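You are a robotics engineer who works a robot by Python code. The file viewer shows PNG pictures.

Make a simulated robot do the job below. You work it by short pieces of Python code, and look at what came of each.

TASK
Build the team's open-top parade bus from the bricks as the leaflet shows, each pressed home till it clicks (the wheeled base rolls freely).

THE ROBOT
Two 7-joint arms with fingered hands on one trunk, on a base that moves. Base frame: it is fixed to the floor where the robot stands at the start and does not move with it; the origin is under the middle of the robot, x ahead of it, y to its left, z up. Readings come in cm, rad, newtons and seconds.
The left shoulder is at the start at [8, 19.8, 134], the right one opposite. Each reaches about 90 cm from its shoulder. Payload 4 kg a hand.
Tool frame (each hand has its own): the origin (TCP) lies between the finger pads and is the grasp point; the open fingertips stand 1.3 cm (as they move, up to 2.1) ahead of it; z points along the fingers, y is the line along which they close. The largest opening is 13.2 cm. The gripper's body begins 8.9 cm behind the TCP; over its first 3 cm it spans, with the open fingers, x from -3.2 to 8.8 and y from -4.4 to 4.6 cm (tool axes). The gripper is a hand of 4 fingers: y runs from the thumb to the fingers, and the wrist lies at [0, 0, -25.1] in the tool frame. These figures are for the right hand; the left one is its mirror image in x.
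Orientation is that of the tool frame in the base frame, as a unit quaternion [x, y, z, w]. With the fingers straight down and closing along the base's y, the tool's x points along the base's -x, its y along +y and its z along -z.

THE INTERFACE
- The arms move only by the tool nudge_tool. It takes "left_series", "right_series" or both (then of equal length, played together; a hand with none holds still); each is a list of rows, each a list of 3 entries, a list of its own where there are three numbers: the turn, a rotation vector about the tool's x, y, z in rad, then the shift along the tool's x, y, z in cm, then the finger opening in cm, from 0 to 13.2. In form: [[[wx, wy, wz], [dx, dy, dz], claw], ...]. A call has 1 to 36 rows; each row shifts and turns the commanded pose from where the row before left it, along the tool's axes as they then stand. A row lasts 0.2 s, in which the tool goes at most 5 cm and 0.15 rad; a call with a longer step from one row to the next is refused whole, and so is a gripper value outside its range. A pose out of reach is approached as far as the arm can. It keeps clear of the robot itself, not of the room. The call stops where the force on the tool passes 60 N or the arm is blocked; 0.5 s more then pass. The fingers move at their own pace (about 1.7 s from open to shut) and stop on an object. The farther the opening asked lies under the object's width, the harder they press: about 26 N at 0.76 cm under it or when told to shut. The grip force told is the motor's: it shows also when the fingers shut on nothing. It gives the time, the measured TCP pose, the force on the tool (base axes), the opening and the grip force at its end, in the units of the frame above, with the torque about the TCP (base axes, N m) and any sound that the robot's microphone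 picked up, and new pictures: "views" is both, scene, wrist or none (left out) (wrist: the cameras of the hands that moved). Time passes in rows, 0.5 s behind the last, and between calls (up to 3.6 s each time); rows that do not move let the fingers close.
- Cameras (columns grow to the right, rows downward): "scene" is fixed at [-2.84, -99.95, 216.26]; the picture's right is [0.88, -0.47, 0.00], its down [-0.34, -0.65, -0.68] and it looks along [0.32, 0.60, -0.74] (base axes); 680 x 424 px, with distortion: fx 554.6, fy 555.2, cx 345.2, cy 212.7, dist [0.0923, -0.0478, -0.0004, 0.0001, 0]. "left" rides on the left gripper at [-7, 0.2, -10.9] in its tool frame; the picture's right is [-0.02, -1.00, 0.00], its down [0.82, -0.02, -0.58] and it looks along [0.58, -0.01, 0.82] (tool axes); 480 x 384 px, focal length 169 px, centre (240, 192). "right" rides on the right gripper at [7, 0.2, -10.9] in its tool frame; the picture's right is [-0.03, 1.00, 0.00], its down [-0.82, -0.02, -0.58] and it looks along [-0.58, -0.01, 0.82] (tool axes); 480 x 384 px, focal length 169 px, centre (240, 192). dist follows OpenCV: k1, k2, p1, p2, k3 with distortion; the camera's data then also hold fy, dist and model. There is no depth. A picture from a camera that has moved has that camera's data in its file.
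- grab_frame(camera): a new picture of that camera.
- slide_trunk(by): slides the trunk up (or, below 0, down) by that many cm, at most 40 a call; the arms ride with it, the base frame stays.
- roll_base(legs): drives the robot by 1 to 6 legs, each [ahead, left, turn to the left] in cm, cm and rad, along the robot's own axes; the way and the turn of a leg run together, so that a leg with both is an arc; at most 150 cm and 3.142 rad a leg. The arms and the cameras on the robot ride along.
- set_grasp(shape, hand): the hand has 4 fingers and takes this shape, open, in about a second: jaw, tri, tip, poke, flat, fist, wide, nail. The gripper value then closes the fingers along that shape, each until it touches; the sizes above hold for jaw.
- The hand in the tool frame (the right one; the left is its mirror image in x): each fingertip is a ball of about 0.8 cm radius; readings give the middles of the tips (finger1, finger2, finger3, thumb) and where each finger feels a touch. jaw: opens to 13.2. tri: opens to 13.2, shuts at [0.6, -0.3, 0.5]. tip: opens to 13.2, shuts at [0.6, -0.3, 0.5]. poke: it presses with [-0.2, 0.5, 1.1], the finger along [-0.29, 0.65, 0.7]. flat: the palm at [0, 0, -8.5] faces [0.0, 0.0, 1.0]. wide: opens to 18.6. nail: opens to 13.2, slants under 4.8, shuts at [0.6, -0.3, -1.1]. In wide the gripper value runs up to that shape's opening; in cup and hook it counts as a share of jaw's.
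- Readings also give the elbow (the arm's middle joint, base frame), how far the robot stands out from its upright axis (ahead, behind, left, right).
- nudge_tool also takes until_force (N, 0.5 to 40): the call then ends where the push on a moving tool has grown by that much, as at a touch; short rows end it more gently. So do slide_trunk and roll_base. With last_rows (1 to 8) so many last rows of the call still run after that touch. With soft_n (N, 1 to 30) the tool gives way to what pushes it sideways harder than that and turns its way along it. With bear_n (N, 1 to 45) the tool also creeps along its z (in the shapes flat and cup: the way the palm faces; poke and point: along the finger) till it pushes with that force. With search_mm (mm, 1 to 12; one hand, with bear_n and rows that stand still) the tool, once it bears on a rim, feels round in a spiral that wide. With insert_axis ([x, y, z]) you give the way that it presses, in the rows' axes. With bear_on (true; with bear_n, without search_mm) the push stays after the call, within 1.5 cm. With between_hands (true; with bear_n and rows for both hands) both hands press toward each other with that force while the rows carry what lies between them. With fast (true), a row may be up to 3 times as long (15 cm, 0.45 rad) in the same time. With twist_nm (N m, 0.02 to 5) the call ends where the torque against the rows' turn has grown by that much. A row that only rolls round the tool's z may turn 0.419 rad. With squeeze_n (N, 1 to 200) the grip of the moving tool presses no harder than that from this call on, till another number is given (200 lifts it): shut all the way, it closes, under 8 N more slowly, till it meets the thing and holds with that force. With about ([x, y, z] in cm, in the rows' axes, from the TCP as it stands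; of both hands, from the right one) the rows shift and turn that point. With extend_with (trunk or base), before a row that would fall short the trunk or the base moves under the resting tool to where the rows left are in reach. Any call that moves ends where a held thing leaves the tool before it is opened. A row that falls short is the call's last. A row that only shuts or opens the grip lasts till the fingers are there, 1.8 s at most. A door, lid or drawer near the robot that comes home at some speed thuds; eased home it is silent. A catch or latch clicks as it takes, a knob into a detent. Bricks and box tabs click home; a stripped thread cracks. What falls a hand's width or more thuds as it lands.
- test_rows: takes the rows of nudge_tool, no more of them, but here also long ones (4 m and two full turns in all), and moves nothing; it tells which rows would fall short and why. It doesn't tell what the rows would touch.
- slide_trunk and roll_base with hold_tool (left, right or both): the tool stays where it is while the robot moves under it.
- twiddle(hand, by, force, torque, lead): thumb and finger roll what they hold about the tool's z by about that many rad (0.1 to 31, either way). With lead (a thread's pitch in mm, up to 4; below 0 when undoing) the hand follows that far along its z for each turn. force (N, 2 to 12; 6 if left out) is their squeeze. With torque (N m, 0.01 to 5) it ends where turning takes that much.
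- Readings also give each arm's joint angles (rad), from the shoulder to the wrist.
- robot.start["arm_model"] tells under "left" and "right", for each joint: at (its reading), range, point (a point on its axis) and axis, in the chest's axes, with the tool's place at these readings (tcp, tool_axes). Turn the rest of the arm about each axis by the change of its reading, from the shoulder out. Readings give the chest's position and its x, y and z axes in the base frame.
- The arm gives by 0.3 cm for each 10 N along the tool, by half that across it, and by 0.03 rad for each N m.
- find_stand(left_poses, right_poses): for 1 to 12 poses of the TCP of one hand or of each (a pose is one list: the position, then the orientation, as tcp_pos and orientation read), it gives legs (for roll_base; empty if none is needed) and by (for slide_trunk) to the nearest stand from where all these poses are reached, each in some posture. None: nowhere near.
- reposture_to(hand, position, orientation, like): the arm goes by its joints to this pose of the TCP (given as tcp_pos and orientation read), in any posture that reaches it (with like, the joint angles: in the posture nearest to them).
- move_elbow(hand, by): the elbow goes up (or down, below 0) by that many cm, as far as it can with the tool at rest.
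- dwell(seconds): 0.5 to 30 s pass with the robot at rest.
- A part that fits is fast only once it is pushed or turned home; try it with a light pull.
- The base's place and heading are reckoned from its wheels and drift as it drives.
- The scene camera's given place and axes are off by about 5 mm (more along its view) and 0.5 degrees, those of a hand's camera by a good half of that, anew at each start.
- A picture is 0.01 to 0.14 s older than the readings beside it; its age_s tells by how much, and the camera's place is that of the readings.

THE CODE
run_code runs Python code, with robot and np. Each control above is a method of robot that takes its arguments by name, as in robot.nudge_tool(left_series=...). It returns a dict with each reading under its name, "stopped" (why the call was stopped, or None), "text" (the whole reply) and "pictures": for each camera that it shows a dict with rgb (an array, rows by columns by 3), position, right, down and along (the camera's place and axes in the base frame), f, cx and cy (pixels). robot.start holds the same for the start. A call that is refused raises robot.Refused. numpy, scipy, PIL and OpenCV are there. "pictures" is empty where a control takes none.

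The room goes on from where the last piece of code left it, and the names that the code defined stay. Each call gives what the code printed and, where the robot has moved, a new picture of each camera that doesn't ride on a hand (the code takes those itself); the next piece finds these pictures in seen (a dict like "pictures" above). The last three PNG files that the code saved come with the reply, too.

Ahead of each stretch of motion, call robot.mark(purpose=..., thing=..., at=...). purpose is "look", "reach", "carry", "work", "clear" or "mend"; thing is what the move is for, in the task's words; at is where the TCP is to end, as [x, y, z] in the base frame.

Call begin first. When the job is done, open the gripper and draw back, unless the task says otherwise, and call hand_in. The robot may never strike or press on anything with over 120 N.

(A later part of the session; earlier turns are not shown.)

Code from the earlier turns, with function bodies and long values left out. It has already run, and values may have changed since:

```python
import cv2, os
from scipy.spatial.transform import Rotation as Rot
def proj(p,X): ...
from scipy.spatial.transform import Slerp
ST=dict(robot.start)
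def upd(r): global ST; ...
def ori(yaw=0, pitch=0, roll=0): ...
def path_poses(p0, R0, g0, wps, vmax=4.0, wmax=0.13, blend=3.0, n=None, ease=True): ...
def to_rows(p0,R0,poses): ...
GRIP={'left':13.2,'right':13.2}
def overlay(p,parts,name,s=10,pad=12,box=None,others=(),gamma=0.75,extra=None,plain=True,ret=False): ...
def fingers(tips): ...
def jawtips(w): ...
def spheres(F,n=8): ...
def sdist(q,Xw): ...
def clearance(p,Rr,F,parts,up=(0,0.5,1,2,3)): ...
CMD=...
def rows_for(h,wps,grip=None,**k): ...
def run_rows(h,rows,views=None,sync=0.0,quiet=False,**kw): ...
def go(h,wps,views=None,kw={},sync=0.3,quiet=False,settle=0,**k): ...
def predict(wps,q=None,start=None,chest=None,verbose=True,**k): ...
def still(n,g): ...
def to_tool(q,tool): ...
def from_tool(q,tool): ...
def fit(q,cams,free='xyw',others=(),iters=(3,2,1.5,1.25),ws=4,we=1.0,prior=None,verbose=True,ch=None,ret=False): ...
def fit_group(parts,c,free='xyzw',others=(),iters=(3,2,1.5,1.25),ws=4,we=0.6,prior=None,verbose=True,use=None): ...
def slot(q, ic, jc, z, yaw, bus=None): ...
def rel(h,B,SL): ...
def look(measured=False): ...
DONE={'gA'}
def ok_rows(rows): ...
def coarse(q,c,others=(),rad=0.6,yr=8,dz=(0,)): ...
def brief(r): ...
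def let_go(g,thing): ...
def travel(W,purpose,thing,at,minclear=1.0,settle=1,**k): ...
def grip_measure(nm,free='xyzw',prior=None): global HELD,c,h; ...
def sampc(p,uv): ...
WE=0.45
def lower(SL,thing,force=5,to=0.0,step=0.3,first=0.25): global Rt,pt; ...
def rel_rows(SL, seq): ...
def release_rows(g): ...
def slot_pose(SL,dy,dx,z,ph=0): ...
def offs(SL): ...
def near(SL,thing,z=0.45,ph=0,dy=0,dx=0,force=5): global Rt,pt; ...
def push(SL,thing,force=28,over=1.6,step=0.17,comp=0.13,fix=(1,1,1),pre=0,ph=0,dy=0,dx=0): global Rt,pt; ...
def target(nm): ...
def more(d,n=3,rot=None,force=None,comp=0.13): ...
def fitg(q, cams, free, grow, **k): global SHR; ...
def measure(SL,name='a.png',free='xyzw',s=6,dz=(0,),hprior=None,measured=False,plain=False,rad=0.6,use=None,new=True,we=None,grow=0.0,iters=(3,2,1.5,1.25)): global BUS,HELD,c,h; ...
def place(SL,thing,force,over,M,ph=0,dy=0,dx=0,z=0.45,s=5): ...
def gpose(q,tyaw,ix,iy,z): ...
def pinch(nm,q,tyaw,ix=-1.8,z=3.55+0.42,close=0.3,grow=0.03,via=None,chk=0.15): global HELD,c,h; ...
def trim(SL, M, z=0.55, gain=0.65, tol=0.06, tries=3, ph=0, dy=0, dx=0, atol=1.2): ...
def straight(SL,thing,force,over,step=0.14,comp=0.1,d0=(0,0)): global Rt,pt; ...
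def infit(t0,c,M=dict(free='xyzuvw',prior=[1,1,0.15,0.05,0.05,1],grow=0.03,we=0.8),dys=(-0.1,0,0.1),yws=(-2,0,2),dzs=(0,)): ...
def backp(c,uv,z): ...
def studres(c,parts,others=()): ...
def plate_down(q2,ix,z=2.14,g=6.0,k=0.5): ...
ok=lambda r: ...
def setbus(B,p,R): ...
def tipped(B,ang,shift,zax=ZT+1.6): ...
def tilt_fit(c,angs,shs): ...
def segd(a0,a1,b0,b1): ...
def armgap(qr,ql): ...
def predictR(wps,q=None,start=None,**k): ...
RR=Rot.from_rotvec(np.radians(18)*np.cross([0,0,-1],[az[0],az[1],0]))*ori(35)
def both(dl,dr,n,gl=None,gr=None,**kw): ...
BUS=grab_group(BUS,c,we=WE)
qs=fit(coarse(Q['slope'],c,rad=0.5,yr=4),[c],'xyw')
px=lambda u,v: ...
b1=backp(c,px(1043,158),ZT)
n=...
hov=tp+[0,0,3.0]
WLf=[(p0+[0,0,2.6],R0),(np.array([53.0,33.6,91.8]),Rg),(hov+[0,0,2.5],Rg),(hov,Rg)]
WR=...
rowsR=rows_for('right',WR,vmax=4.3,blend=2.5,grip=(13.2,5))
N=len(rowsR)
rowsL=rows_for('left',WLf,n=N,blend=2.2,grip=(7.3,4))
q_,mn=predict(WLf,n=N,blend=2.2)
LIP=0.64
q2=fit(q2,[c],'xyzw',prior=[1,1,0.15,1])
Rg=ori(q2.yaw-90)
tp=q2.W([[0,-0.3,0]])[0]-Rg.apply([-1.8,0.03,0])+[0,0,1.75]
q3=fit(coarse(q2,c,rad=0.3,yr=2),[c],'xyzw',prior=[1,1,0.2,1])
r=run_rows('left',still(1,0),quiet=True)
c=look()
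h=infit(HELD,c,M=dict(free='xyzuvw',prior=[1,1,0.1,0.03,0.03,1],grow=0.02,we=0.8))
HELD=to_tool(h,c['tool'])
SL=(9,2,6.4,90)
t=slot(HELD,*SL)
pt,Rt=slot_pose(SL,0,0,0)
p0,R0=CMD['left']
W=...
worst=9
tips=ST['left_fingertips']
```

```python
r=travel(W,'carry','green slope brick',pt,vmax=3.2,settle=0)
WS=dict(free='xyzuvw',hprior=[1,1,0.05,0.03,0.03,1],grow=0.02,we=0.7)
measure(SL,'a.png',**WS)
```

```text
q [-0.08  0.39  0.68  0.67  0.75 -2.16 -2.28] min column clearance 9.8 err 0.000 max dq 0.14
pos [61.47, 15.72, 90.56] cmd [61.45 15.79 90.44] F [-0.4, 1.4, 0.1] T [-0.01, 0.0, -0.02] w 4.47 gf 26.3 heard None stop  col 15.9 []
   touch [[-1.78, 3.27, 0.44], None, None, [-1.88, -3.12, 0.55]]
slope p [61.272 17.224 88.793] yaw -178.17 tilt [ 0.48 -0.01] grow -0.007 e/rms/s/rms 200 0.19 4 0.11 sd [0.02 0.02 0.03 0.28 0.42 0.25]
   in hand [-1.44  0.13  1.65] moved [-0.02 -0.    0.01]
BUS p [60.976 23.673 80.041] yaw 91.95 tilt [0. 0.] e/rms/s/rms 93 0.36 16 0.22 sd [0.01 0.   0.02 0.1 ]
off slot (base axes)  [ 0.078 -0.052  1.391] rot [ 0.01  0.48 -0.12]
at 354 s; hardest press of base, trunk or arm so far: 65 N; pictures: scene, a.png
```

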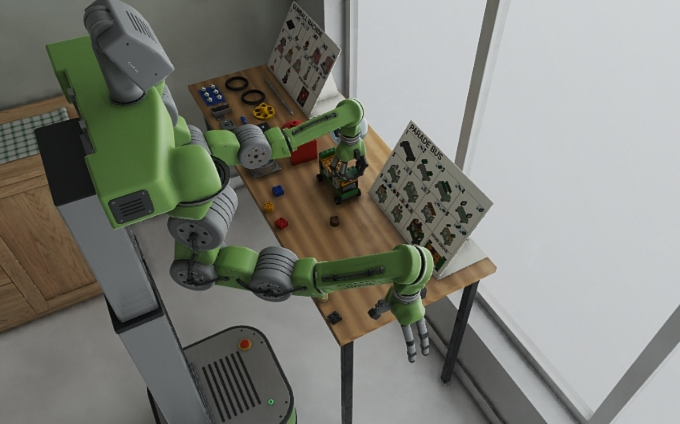

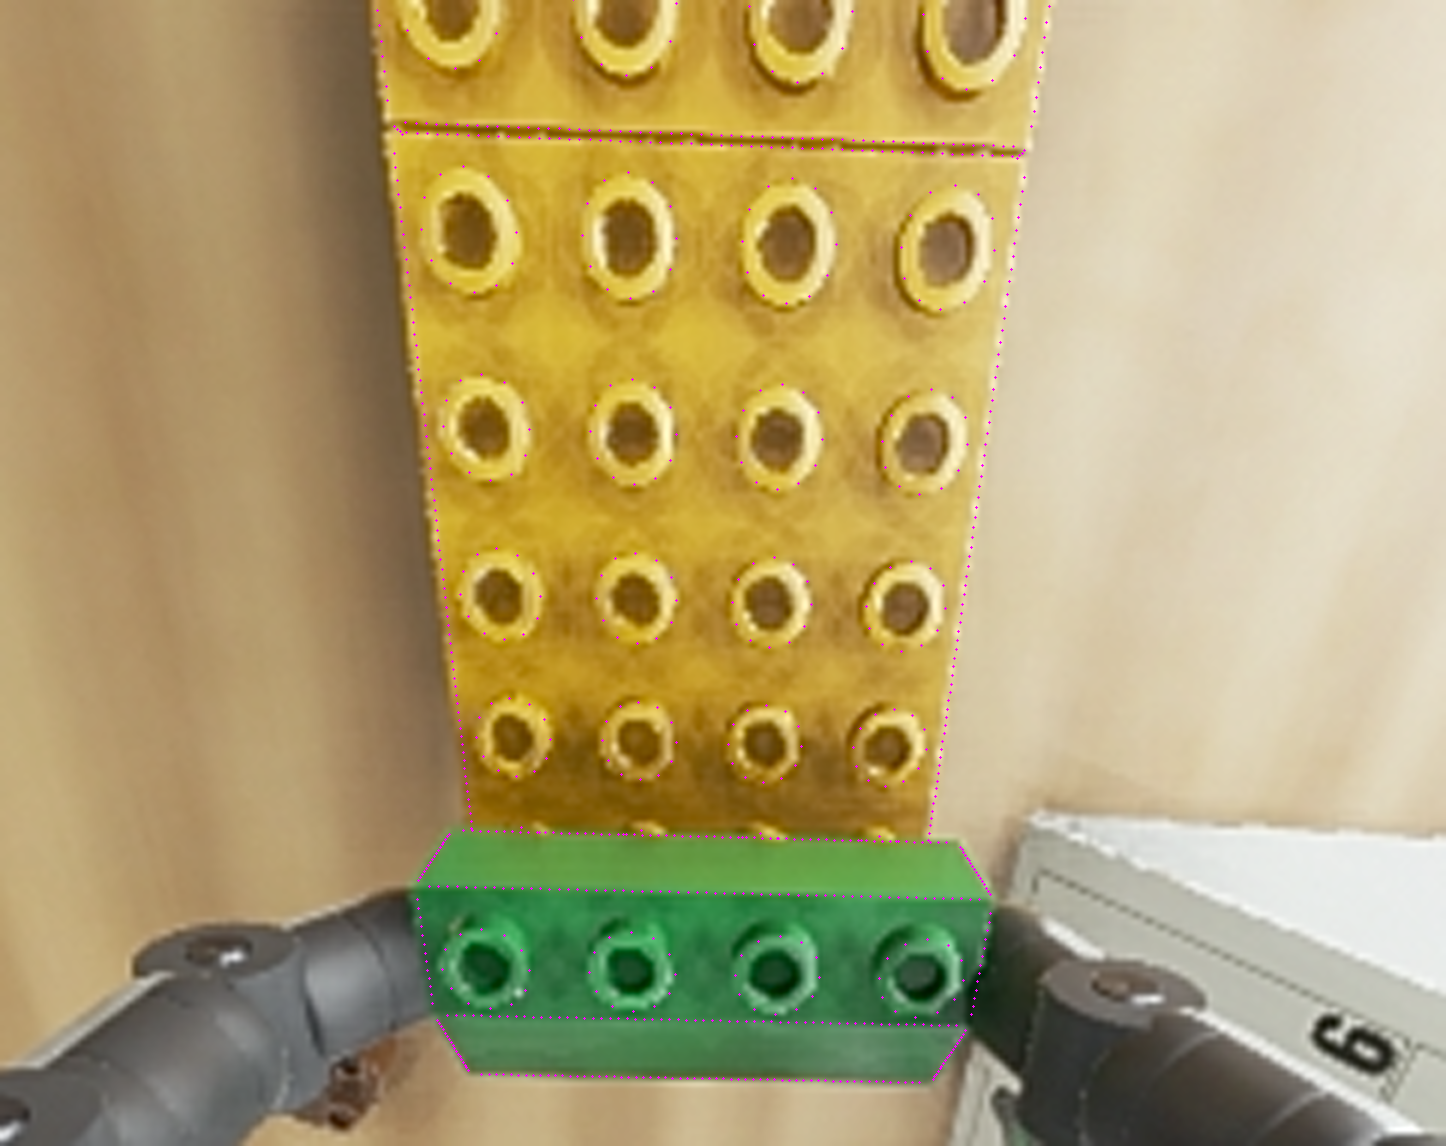

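```python
r=near(SL,'green slope brick',z=0.6,ph=-0.5,dx=0.01,dy=-0.01)
measure(SL,'a.png',**WS)
```

```text
pos [61.5, 15.91, 89.84] cmd [61.37 15.84 89.67] F [0.0, 0.2, 0.5] T [0.02, 0.02, 0.04] w 4.47 gf 26.4 heard None stop  col 15.8 []
   touch [[-1.78, 3.32, 0.55], None, None, [-1.95, -3.06, 0.51]]
slope p [61.197 17.268 88.001] yaw -178.16 tilt [0.15 0.47] grow -0.007 e/rms/s/rms 200 0.17 4 0.12 sd [0.02 0.02 0.03 0.27 0.4  0.24]
   in hand [-1.45  0.14  1.65] moved [-0.    0.01  0.  ]
BUS p [60.833 23.528 80.006] yaw 92.15 tilt [0. 0.] e/rms/s/rms 80 0.28 16 0.27 sd [0.01 0.01 0.03 0.11]
off slot (base axes)  [0.124 0.136 0.635] rot [-0.47  0.15 -0.31]
at 355 s; hardest press of base, trunk or arm so far: 65 N; pictures: scene, a.png
```

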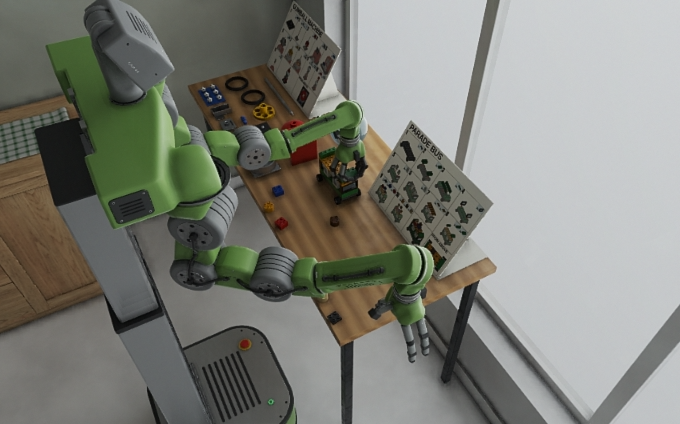

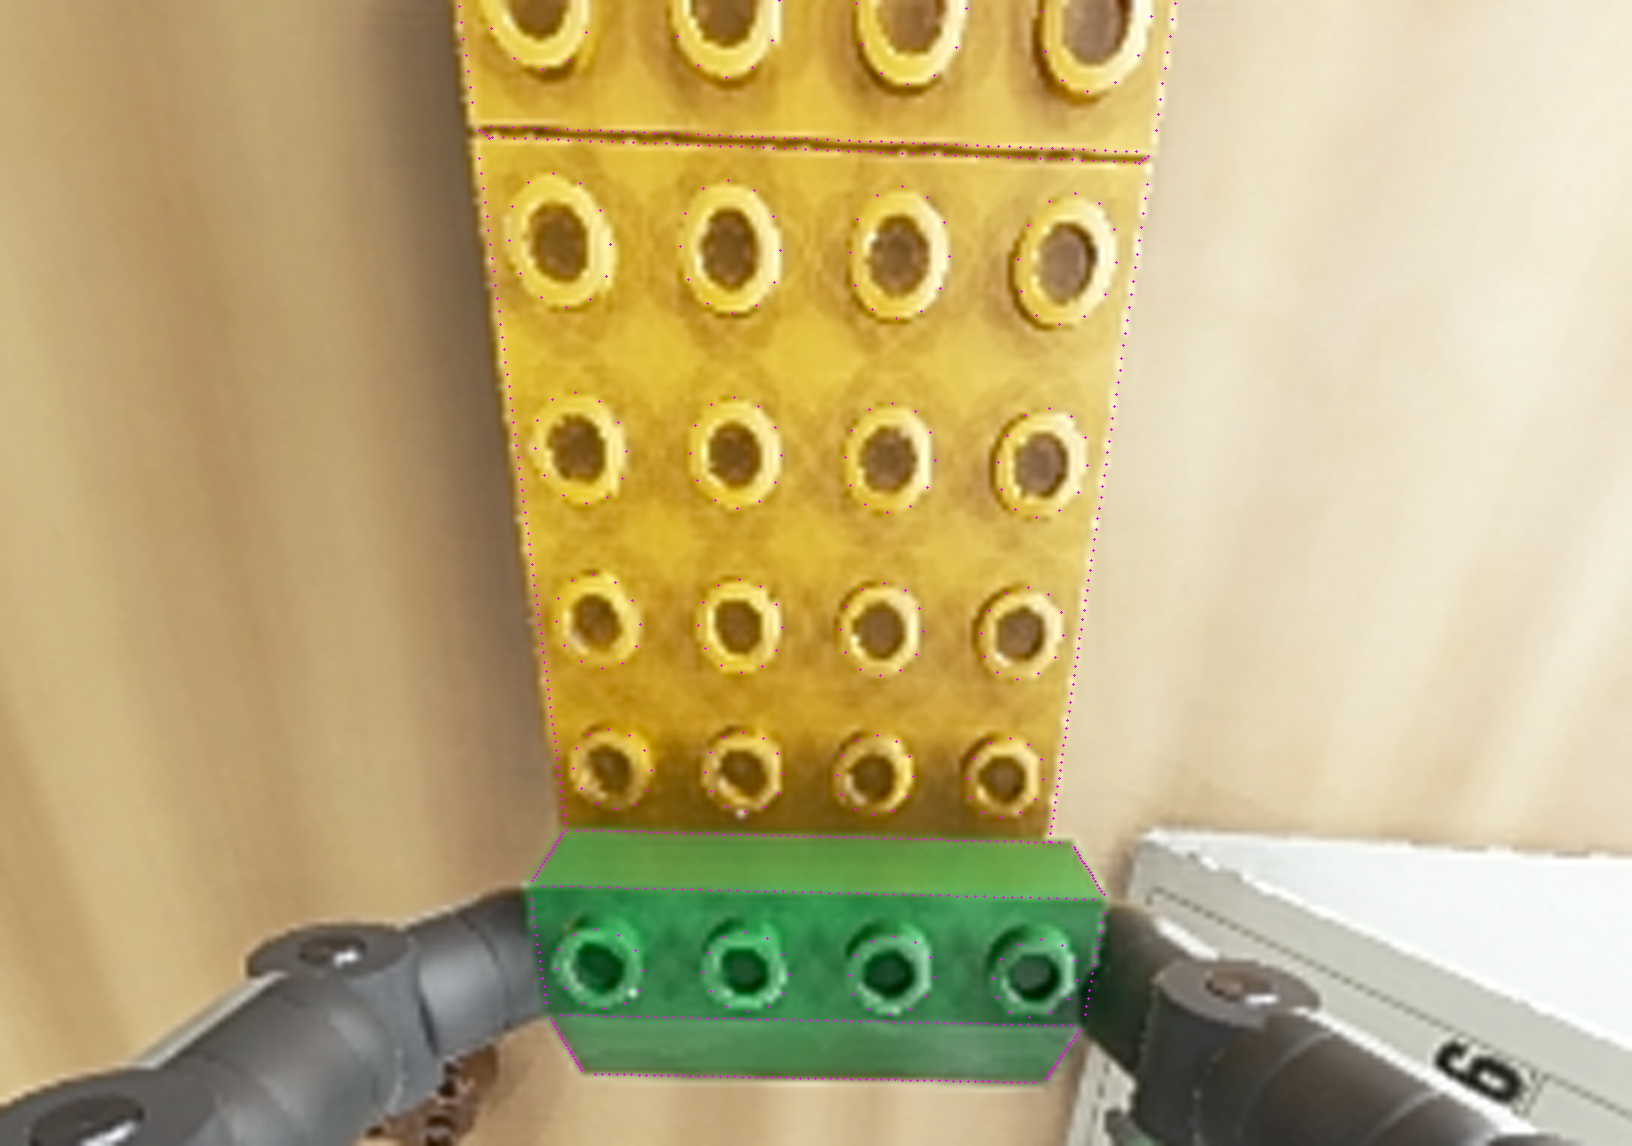

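```python
print(trim(SL,WS,z=0.56,ph=-0.5))
B6=fit_group([b.copy() for b in BUS],c,'xyzuvw',[h],we=WE); rel(h,B6,SL)
```

```text
trim [-0.08 -0.09 -0.08] [0. 0. 0.] F [-0.2, -0.2, 0.7]
slope p [61.11  17.166 87.92 ] yaw -178.10 tilt [0.32 0.68] grow -0.009 e/rms/s/rms 200 0.16 4 0.11 sd [0.01 0.02 0.03 0.3  0.4  0.25]
   in hand [-1.43  0.15  1.65] moved [0.01 0.01 0.01]
BUS p [60.843 23.544 80.056] yaw 91.94 tilt [0. 0.] e/rms/s/rms 55 0.43 16 0.2 sd [0.   0.   0.02 0.09]
off slot (base axes)  [0.049 0.018 0.504] rot [-0.68  0.32 -0.04]
True
BUS p [60.577 23.726 80.138] yaw 92.01 tilt [ 1.98 -1.39] e/rms/s/rms 89 0.34 16 0.26 sd [0.07 0.07 0.03 0.64 0.61 0.11]
off slot (base axes)  [0.054 0.013 0.591] rot [-2.07 -1.66 -0.12]
at 356 s; hardest press of base, trunk or arm so far: 65 N; pictures: scene
```

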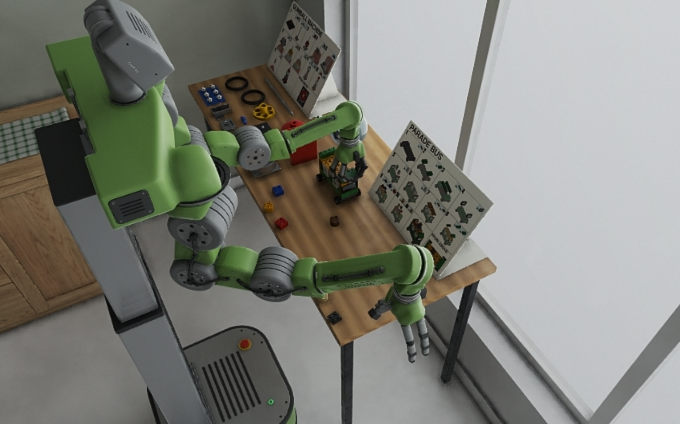

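```python
r=straight(SL,'green slope brick',force=24,over=0.8,step=0.16,comp=0.24,d0=(-0.04,-0.01))
WS2=dict(WS); WS2['hprior']=[1,1,0.15,0.05,0.05,1]
measure(SL,'a.png',measured=True,**WS2); o,a_=offs(SL)
if r['heard']!='click' if 'heard' in r else True:
    if r['left_contact_force'][2]>10 and o[2]<0.4:
        r=more(1.05,n=6,force=20,comp=0.24)
        measure(SL,'b.png',measured=True,**WS2)
```

```text
seat z 89.07
pos [61.43, 15.94, 89.39] cmd [61.03 15.76 88.27] F [0.8, -0.8, 20.4] T [0.34, 0.26, -0.02] w 4.44 gf 26.0 heard None stop  col 15.9 []
   touch [[-1.79, 3.19, 0.32], None, None, [-1.89, -3.12, 0.37]]
slope p [61.282 17.343 87.866] yaw -178.01 tilt [1.35 1.28] grow -0.009 e/rms/s/rms 206 0.15 4 0.08 sd [0.01 0.02 0.03 0.27 0.38 0.24]
   in hand [-1.41  0.12  1.52] moved [ 0.02 -0.02 -0.14]
BUS p [61.009 23.726 80.078] yaw 92.16 tilt [0. 0.] e/rms/s/rms 73 0.38 16 0.25 sd [0.01 0.01 0.02 0.13]
off slot (base axes)  [0.032 0.012 0.427] rot [-1.28  1.35 -0.15]
at 358 s; hardest press of base, trunk or arm so far: 65 N; pictures: scene, a.png
```

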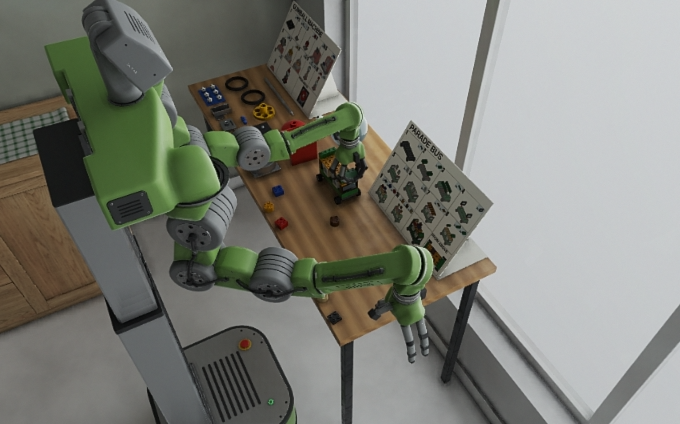

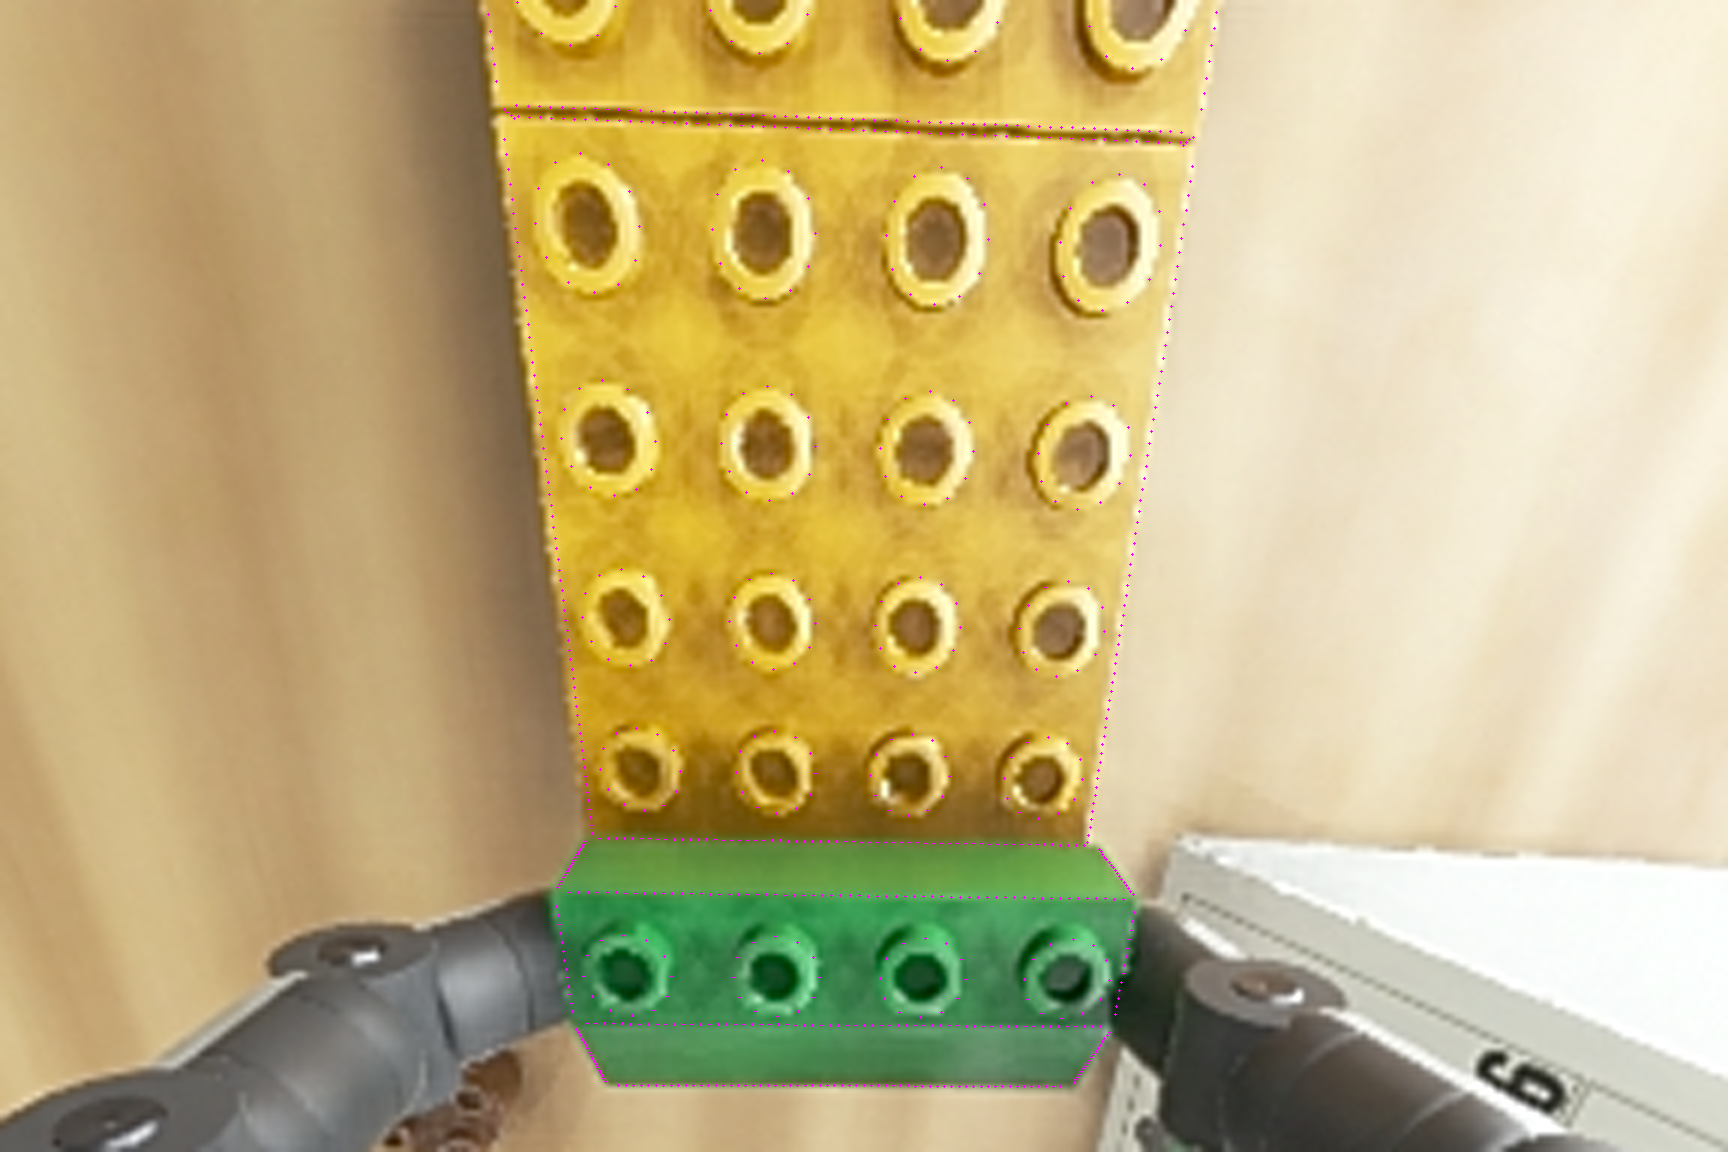

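```python
r=more(0.8,n=6,rot=np.array([0.4,-0.8,0]),force=16,comp=0.42)
measure(SL,'b.png',measured=True,**WS2)
```

```text
pos [61.3, 15.96, 89.26] cmd [60.7  15.79 87.47] F [1.1, 0.1, 30.2] T [0.57, 0.27, -0.02] w 4.53 gf 25.9 heard None stop  col 15.5 []
   touch [[-1.79, 3.14, 0.31], None, None, [-1.86, -3.2, 0.35]]
slope p [61.268 17.412 87.973] yaw -177.95 tilt [1.4  1.44] grow -0.016 e/rms/s/rms 206 0.15 4 0.09 sd [0.02 0.02 0.04 0.27 0.39 0.23]
   in hand [-1.45  0.03  1.29] moved [-0.03 -0.1  -0.22]
BUS p [60.984 23.759 80.106] yaw 92.20 tilt [0. 0.] e/rms/s/rms 60 0.44 16 0.2 sd [0.   0.   0.02 0.09]
off slot (base axes)  [0.038 0.048 0.507] rot [-1.44  1.4  -0.14]
at 360 s; hardest press of base, trunk or arm so far: 65 N; pictures: scene, b.png
```

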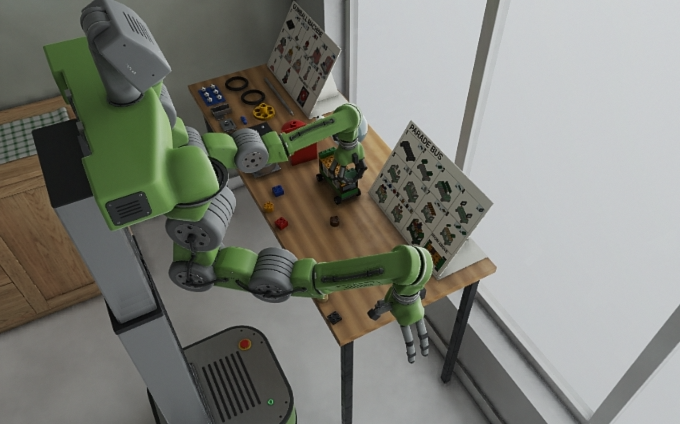

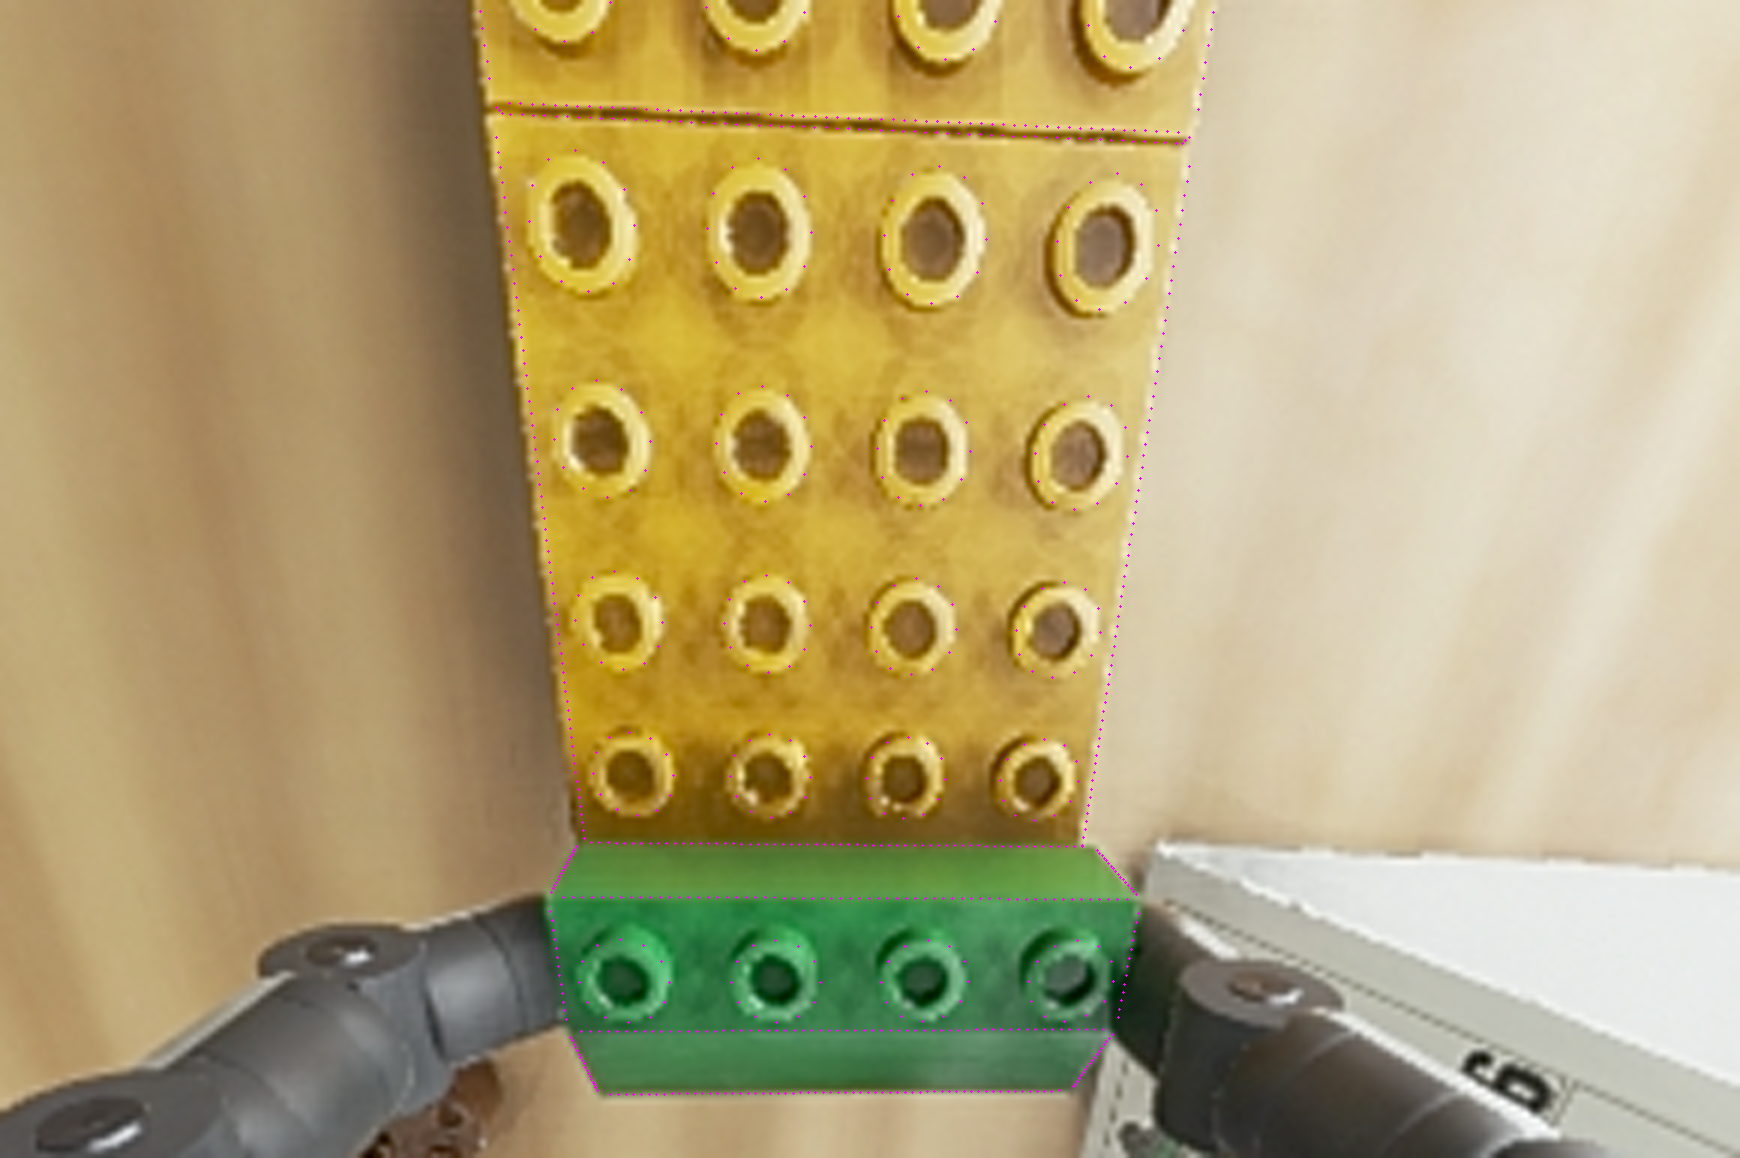

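```python
robot.mark(purpose='mend',thing='green slope brick',at=[61.2,15.8,89.4])
p0,R0=CMD['left']; p1=np.array([61.2,15.8,89.35])
poses=[(p0+(p1-p0)*np.array([a,a,b]),R0,0) for a,b in [(0.25,0.3),(0.6,0.65),(0.9,0.9),(1,1)]]
r=run_rows('left',to_rows(p0,R0,poses),quiet=True); brief(r)
measure(SL,'a.png',**WS2)
def edge_profile(c,parts_pts,name=None):
    # colour-edge position along short segments, in cm along the segment
    out=[]
    for A,B in parts_pts:
        s_=np.linspace(0,1,61); P=np.array(A)[None]+(np.array(B)-np.array(A))[None]*s_[:,None]; uv=proj(c,P).astype(np.float32)
        v=cv2.remap((c['rgb']/255.).astype(np.float32)**2.2,uv[None,:,0],uv[None,:,1],cv2.INTER_LINEAR)[0]
        a,b=v[:10].mean(0),v[-10:].mean(0); f=((v-a)@(b-a))/((b-a)@(b-a)); out.append((1-np.clip(f,-0.1,1.1)).mean()-0.5)
    return np.array(out)
b=BUS[0]; zt=0.96+6.4
for i in (5,6,7,7.8):
    e=edge_profile(c,[(b.W([[(5-i)*1.6,s_*2.85,zt]])[0],b.W([[(5-i)*1.6,s_*3.55,zt]])[0]) for s_ in (1,-1)])*0.7; print('roof i',i,'near,far edge outward',e.round(3),'shift +x %.3f'%((e[1]-e[0])/2))
for yy,zz in ((-1.6,0.3),(-1.6,1.0),(-1.6,1.7),(-1.3,1.92),(1.2,0.96)):
    e=edge_profile(c,[(h.W([[s_*2.85,yy,zz]])[0],h.W([[s_*3.55,yy,zz]])[0]) for s_ in (1,-1)])*0.7; print('slope',yy,zz,e.round(3),'shift +x %.3f'%((e[1]-e[0])/2), h.R.apply([1,0,0]).round(1))
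studres(c,BUS[-2:-1]+[h])
```

```text
pos [61.2, 15.91, 89.55] cmd [61.2  15.8  89.35] F [1.7, -0.3, 2.9] T [0.04, 0.06, 0.0] w 4.52 gf 26.3 heard None stop  col 15.4 []
   touch [[-1.73, 3.13, 0.33], None, None, [-1.87, -3.23, 0.47]]
slope p [61.15  17.227 87.807] yaw -177.97 tilt [0.83 1.  ] grow -0.007 e/rms/s/rms 201 0.16 4 0.17 sd [0.02 0.02 0.04 0.3  0.38 0.24]
   in hand [-1.43  0.04  1.54] moved [0.01 0.02 0.25]
BUS p [60.865 23.604 79.974] yaw 92.12 tilt [0. 0.] e/rms/s/rms 78 0.41 16 0.28 sd [0.   0.   0.02 0.09]
off slot (base axes)  [0.049 0.019 0.473] rot [-1.    0.83 -0.08]
roof i 5 near,far edge outward [ 0.043 -0.062] shift +x -0.052
roof i 6 near,far edge outward [ 0.061 -0.075] shift +x -0.068
roof i 7 near,far edge outward [ 0.063 -0.077] shift +x -0.070
roof i 7.8 near,far edge outward [ 0.02  -0.122] shift +x -0.071
slope -1.6 0.3 [-0.023 -0.058] shift +x -0.017 [-1. -0.  0.]
slope -1.6 1.0 [-0.001 -0.111] shift +x -0.055 [-1. -0.  0.]
slope -1.6 1.7 [-0.002  0.084] shift +x 0.043 [-1. -0.  0.]
slope -1.3 1.92 [ 0.006 -0.039] shift +x -0.023 [-1. -0.  0.]
slope 1.2 0.96 [-0.07  -0.057] shift +x 0.007 [-1. -0.  0.]
   p6 i 7.5 j 3.5 dx,dy [-0.004  0.032] w 0.97
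   p6 i 7.5 j 2.5 dx,dy [0.    0.012] w 0.99
   p6 i 7.5 j 1.5 dx,dy [-0.004 -0.012] w 0.97
   p6 i 7.5 j 0.5 dx,dy [-0.017  0.025] w 0.87
   p6 i 6.5 j 3.5 dx,dy [-0.004 -0.004] w 0.98
   p6 i 6.5 j 2.5 dx,dy [-0.008 -0.012] w 0.98
   p6 i 6.5 j 1.5 dx,dy [ 0.004 -0.004] w 0.98
   p6 i 6.5 j 0.5 dx,dy [ 0.008 -0.004] w 0.97
   p6 i 5.5 j 3.5 dx,dy [ 0.021 -0.004] w 0.93
   p6 i 5.5 j 2.5 dx,dy [0.004 0.004] w 0.98
   p6 i 5.5 j 1.5 dx,dy [0.004 0.   ] w 0.98
   p6 i 5.5 j 0.5 dx,dy [ 0.008 -0.023] w 0.99
   p6 i 4.5 j 3.5 dx,dy [-0.004  0.017] w 0.98
   p6 i 4.5 j 2.5 dx,dy [0.013 0.004] w 0.98
   p6 i 4.5 j 1.5 dx,dy [0.004 0.004] w 0.99
   p6 i 4.5 j 0.5 dx,dy [ 0.004 -0.048] w 0.99
slope i 8.5 j 3.6 dx,dy [-0.004  0.012] w 0.97
slope i 8.5 j 2.6 dx,dy [-0.004  0.021] w 0.99
slope i 8.5 j 1.6 dx,dy [-0.004  0.012] w 0.99
slope i 8.5 j 0.6 dx,dy [ 0.023 -0.   ] w 0.96
at 361 s; hardest press of base, trunk or arm so far: 65 N; pictures: scene, a.png
```

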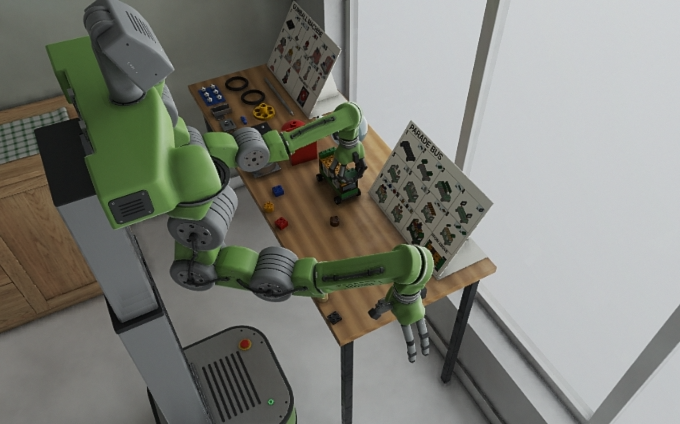

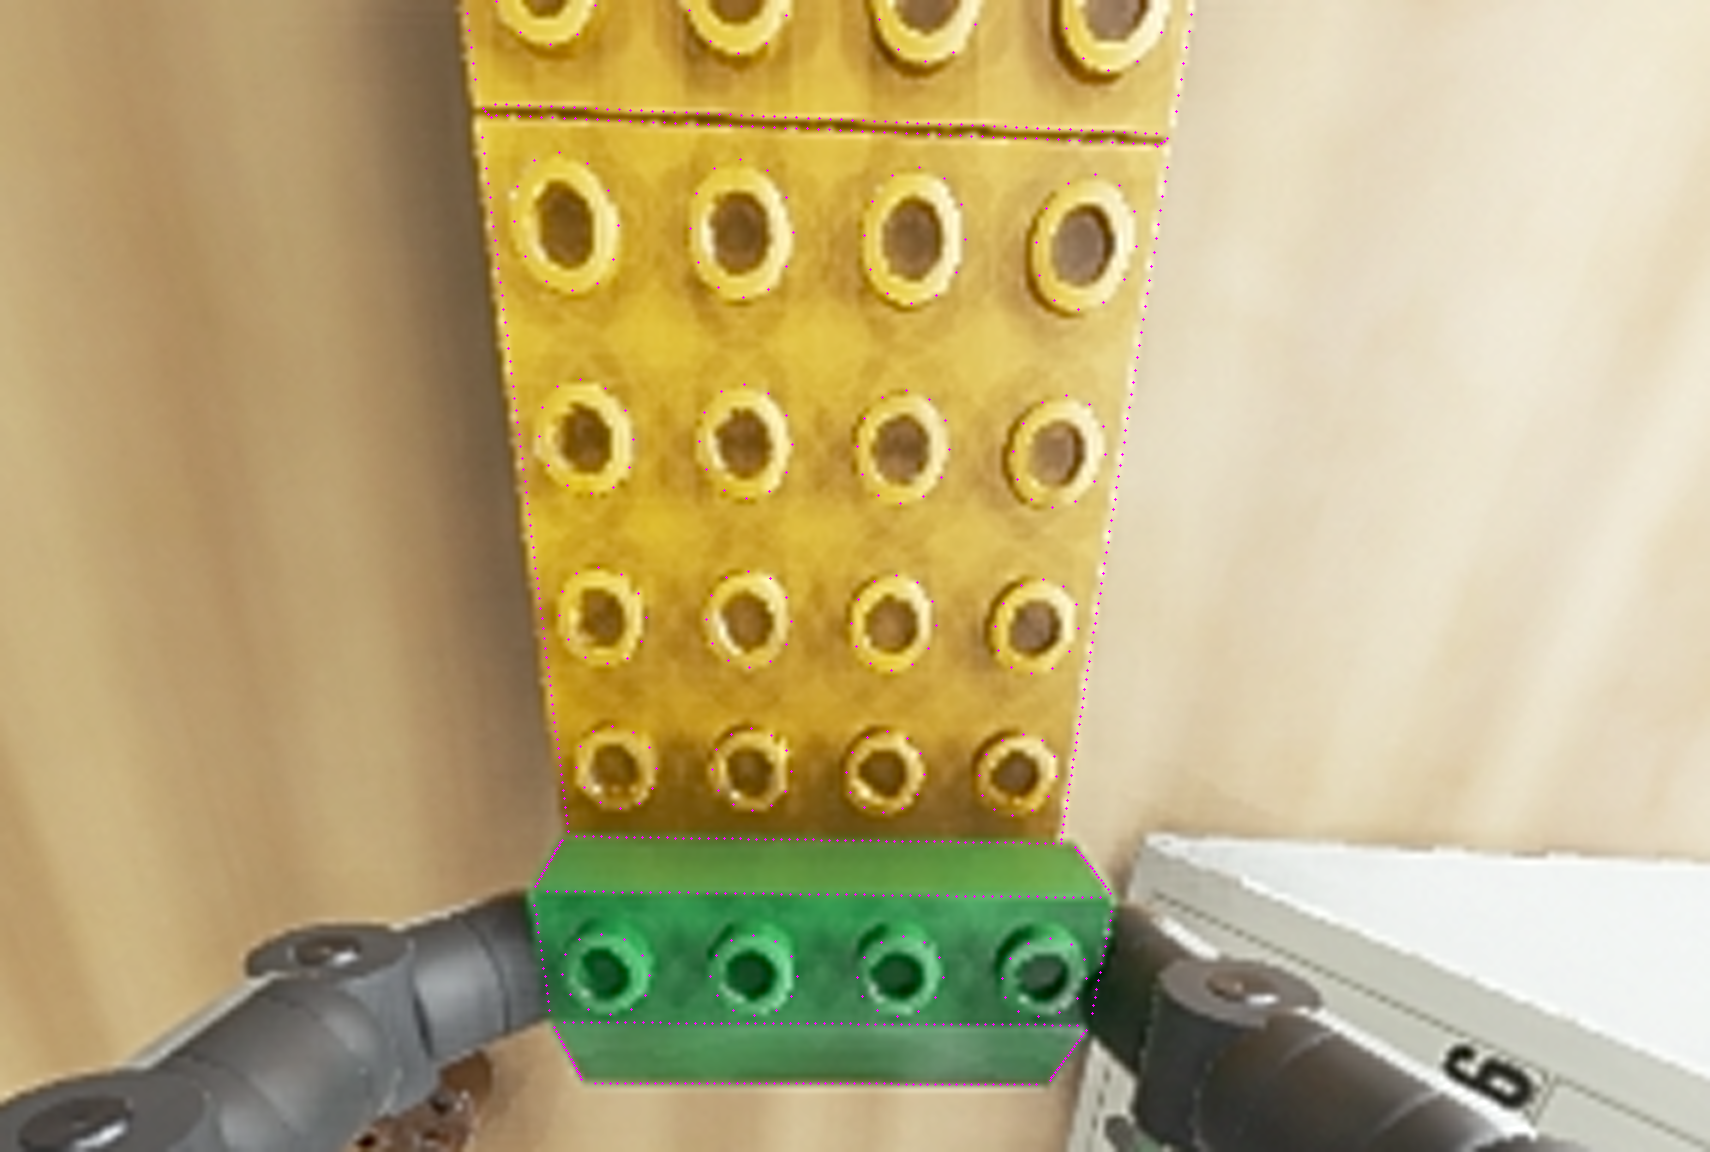

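```python
p0,R0=CMD['left']; pt,Rt=slot_pose(SL,0,-0.015,0.68,-0.2); print(pt-p0)
sl=Slerp([0,1],Rot.concatenate([R0,Rt]))
poses=[(p0+(pt-p0)*np.array([a,a,b]),sl(a),0) for a,b in [(0.2,0.9),(0.7,1),(1,1)]]
r=run_rows('left',to_rows(p0,R0,poses),quiet=True); brief(r)
measure(SL,'a.png',**WS2)
def edges_x():
    b=BUS[0]; zt=0.96+6.4; o=[]
    for i in (6,7):
        e=edge_profile(c,[(b.W([[(5-i)*1.6,s_*2.85,zt]])[0],b.W([[(5-i)*1.6,s_*3.55,zt]])[0]) for s_ in (1,-1)])*0.7; o.append((e[1]-e[0])/2)
    print('roof edge shift',np.round(o,3))
edges_x()
```

```text
[-0.08409895 -0.0403588   0.18776126]
pos [61.13, 15.99, 89.61] cmd [61.12 15.76 89.54] F [2.0, -0.1, 1.1] T [0.03, 0.02, -0.03] w 4.48 gf 25.7 heard None stop  col 14.9 []
   touch [[-1.83, 3.28, 0.5], None, None, [-1.93, -3.13, 0.51]]
slope p [61.021 17.198 87.948] yaw -178.16 tilt [-0.64  0.21] grow -0.006 e/rms/s/rms 205 0.17 4 0.13 sd [0.02 0.02 0.04 0.31 0.41 0.25]
   in hand [-1.43  0.11  1.6 ] moved [0.01 0.07 0.06]
BUS p [60.821 23.654 80.217] yaw 92.01 tilt [0. 0.] e/rms/s/rms 70 0.37 16 0.24 sd [0.   0.   0.02 0.09]
off slot (base axes)  [-0.024 -0.06   0.37 ] rot [-0.21 -0.64 -0.16]
roof edge shift [-0.058 -0.07 ]
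at 362 s; hardest press of base, trunk or arm so far: 65 N; pictures: scene, a.png
```

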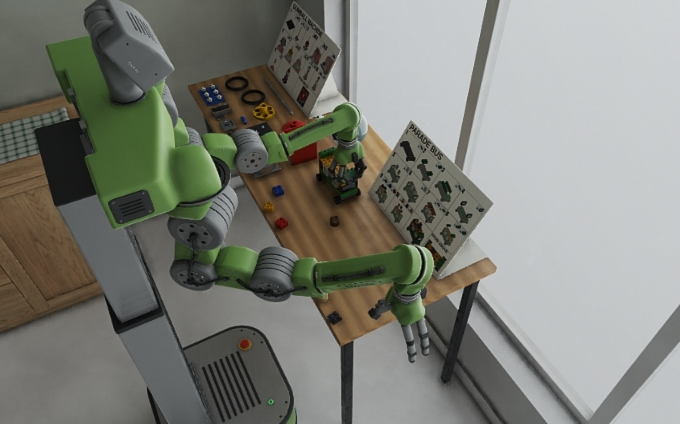

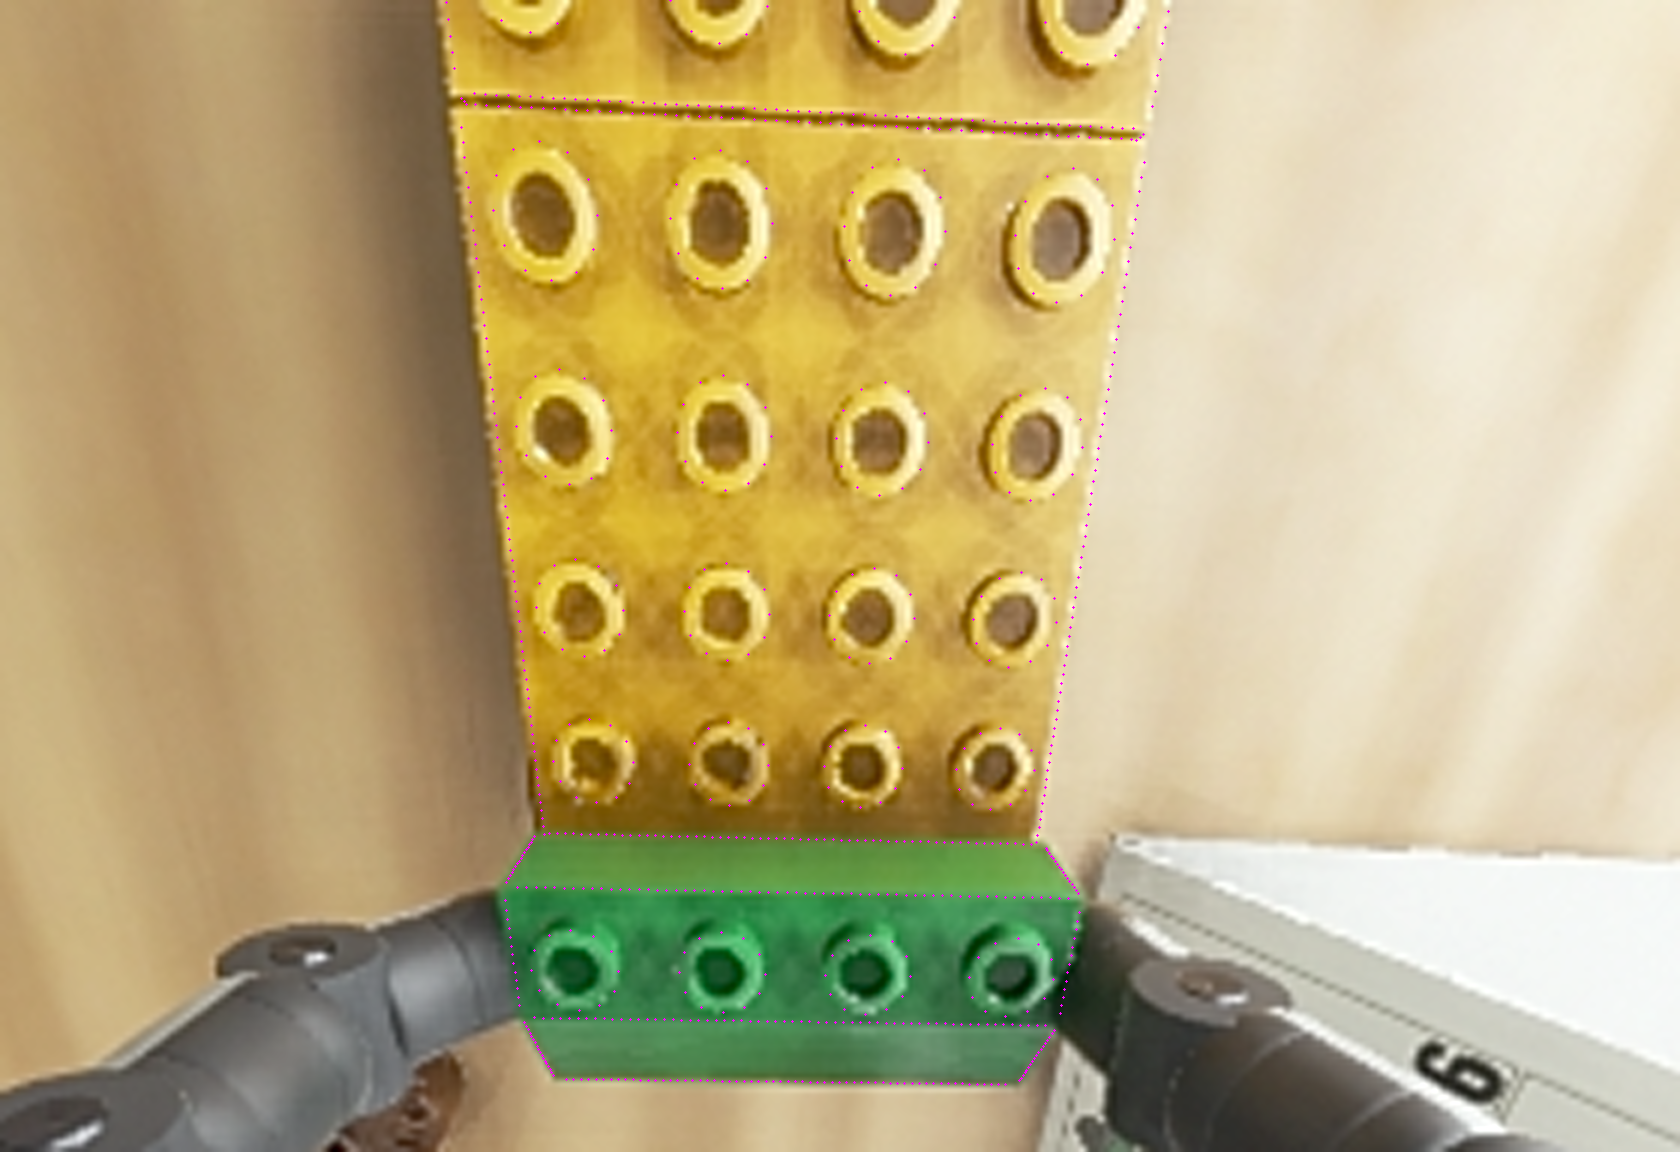

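```python
r=straight(SL,'green slope brick',force=33,over=1.85,step=0.17,comp=0.22,d0=(0.05,0.03))
measure(SL,'a.png',measured=True,**WS2)
```

```text
seat z 89.16
pos [61.22, 15.82, 88.94] cmd [60.74 15.82 87.31] F [-2.2, 0.4, 27.3] T [0.51, 0.19, -0.08] w 4.48 gf 26.4 heard None stop  col 15.1 []
   touch [[-1.85, 3.25, 0.4], None, None, [-1.9, -3.07, 0.5]]
slope p [61.116 17.25  87.588] yaw -178.19 tilt [-0.3  1. ] grow -0.011 e/rms/s/rms 205 0.16 4 0.11 sd [0.02 0.02 0.04 0.3  0.41 0.26]
   in hand [-1.41  0.12  1.37] moved [ 0.02  0.01 -0.23]
BUS p [60.938 23.694 80.076] yaw 91.88 tilt [0. 0.] e/rms/s/rms 45 0.35 16 0.24 sd [0.   0.   0.02 0.08]
off slot (base axes)  [-0.033 -0.047  0.152] rot [-1.   -0.3  -0.08]
at 365 s; hardest press of base, trunk or arm so far: 65 N; pictures: scene, a.png
```

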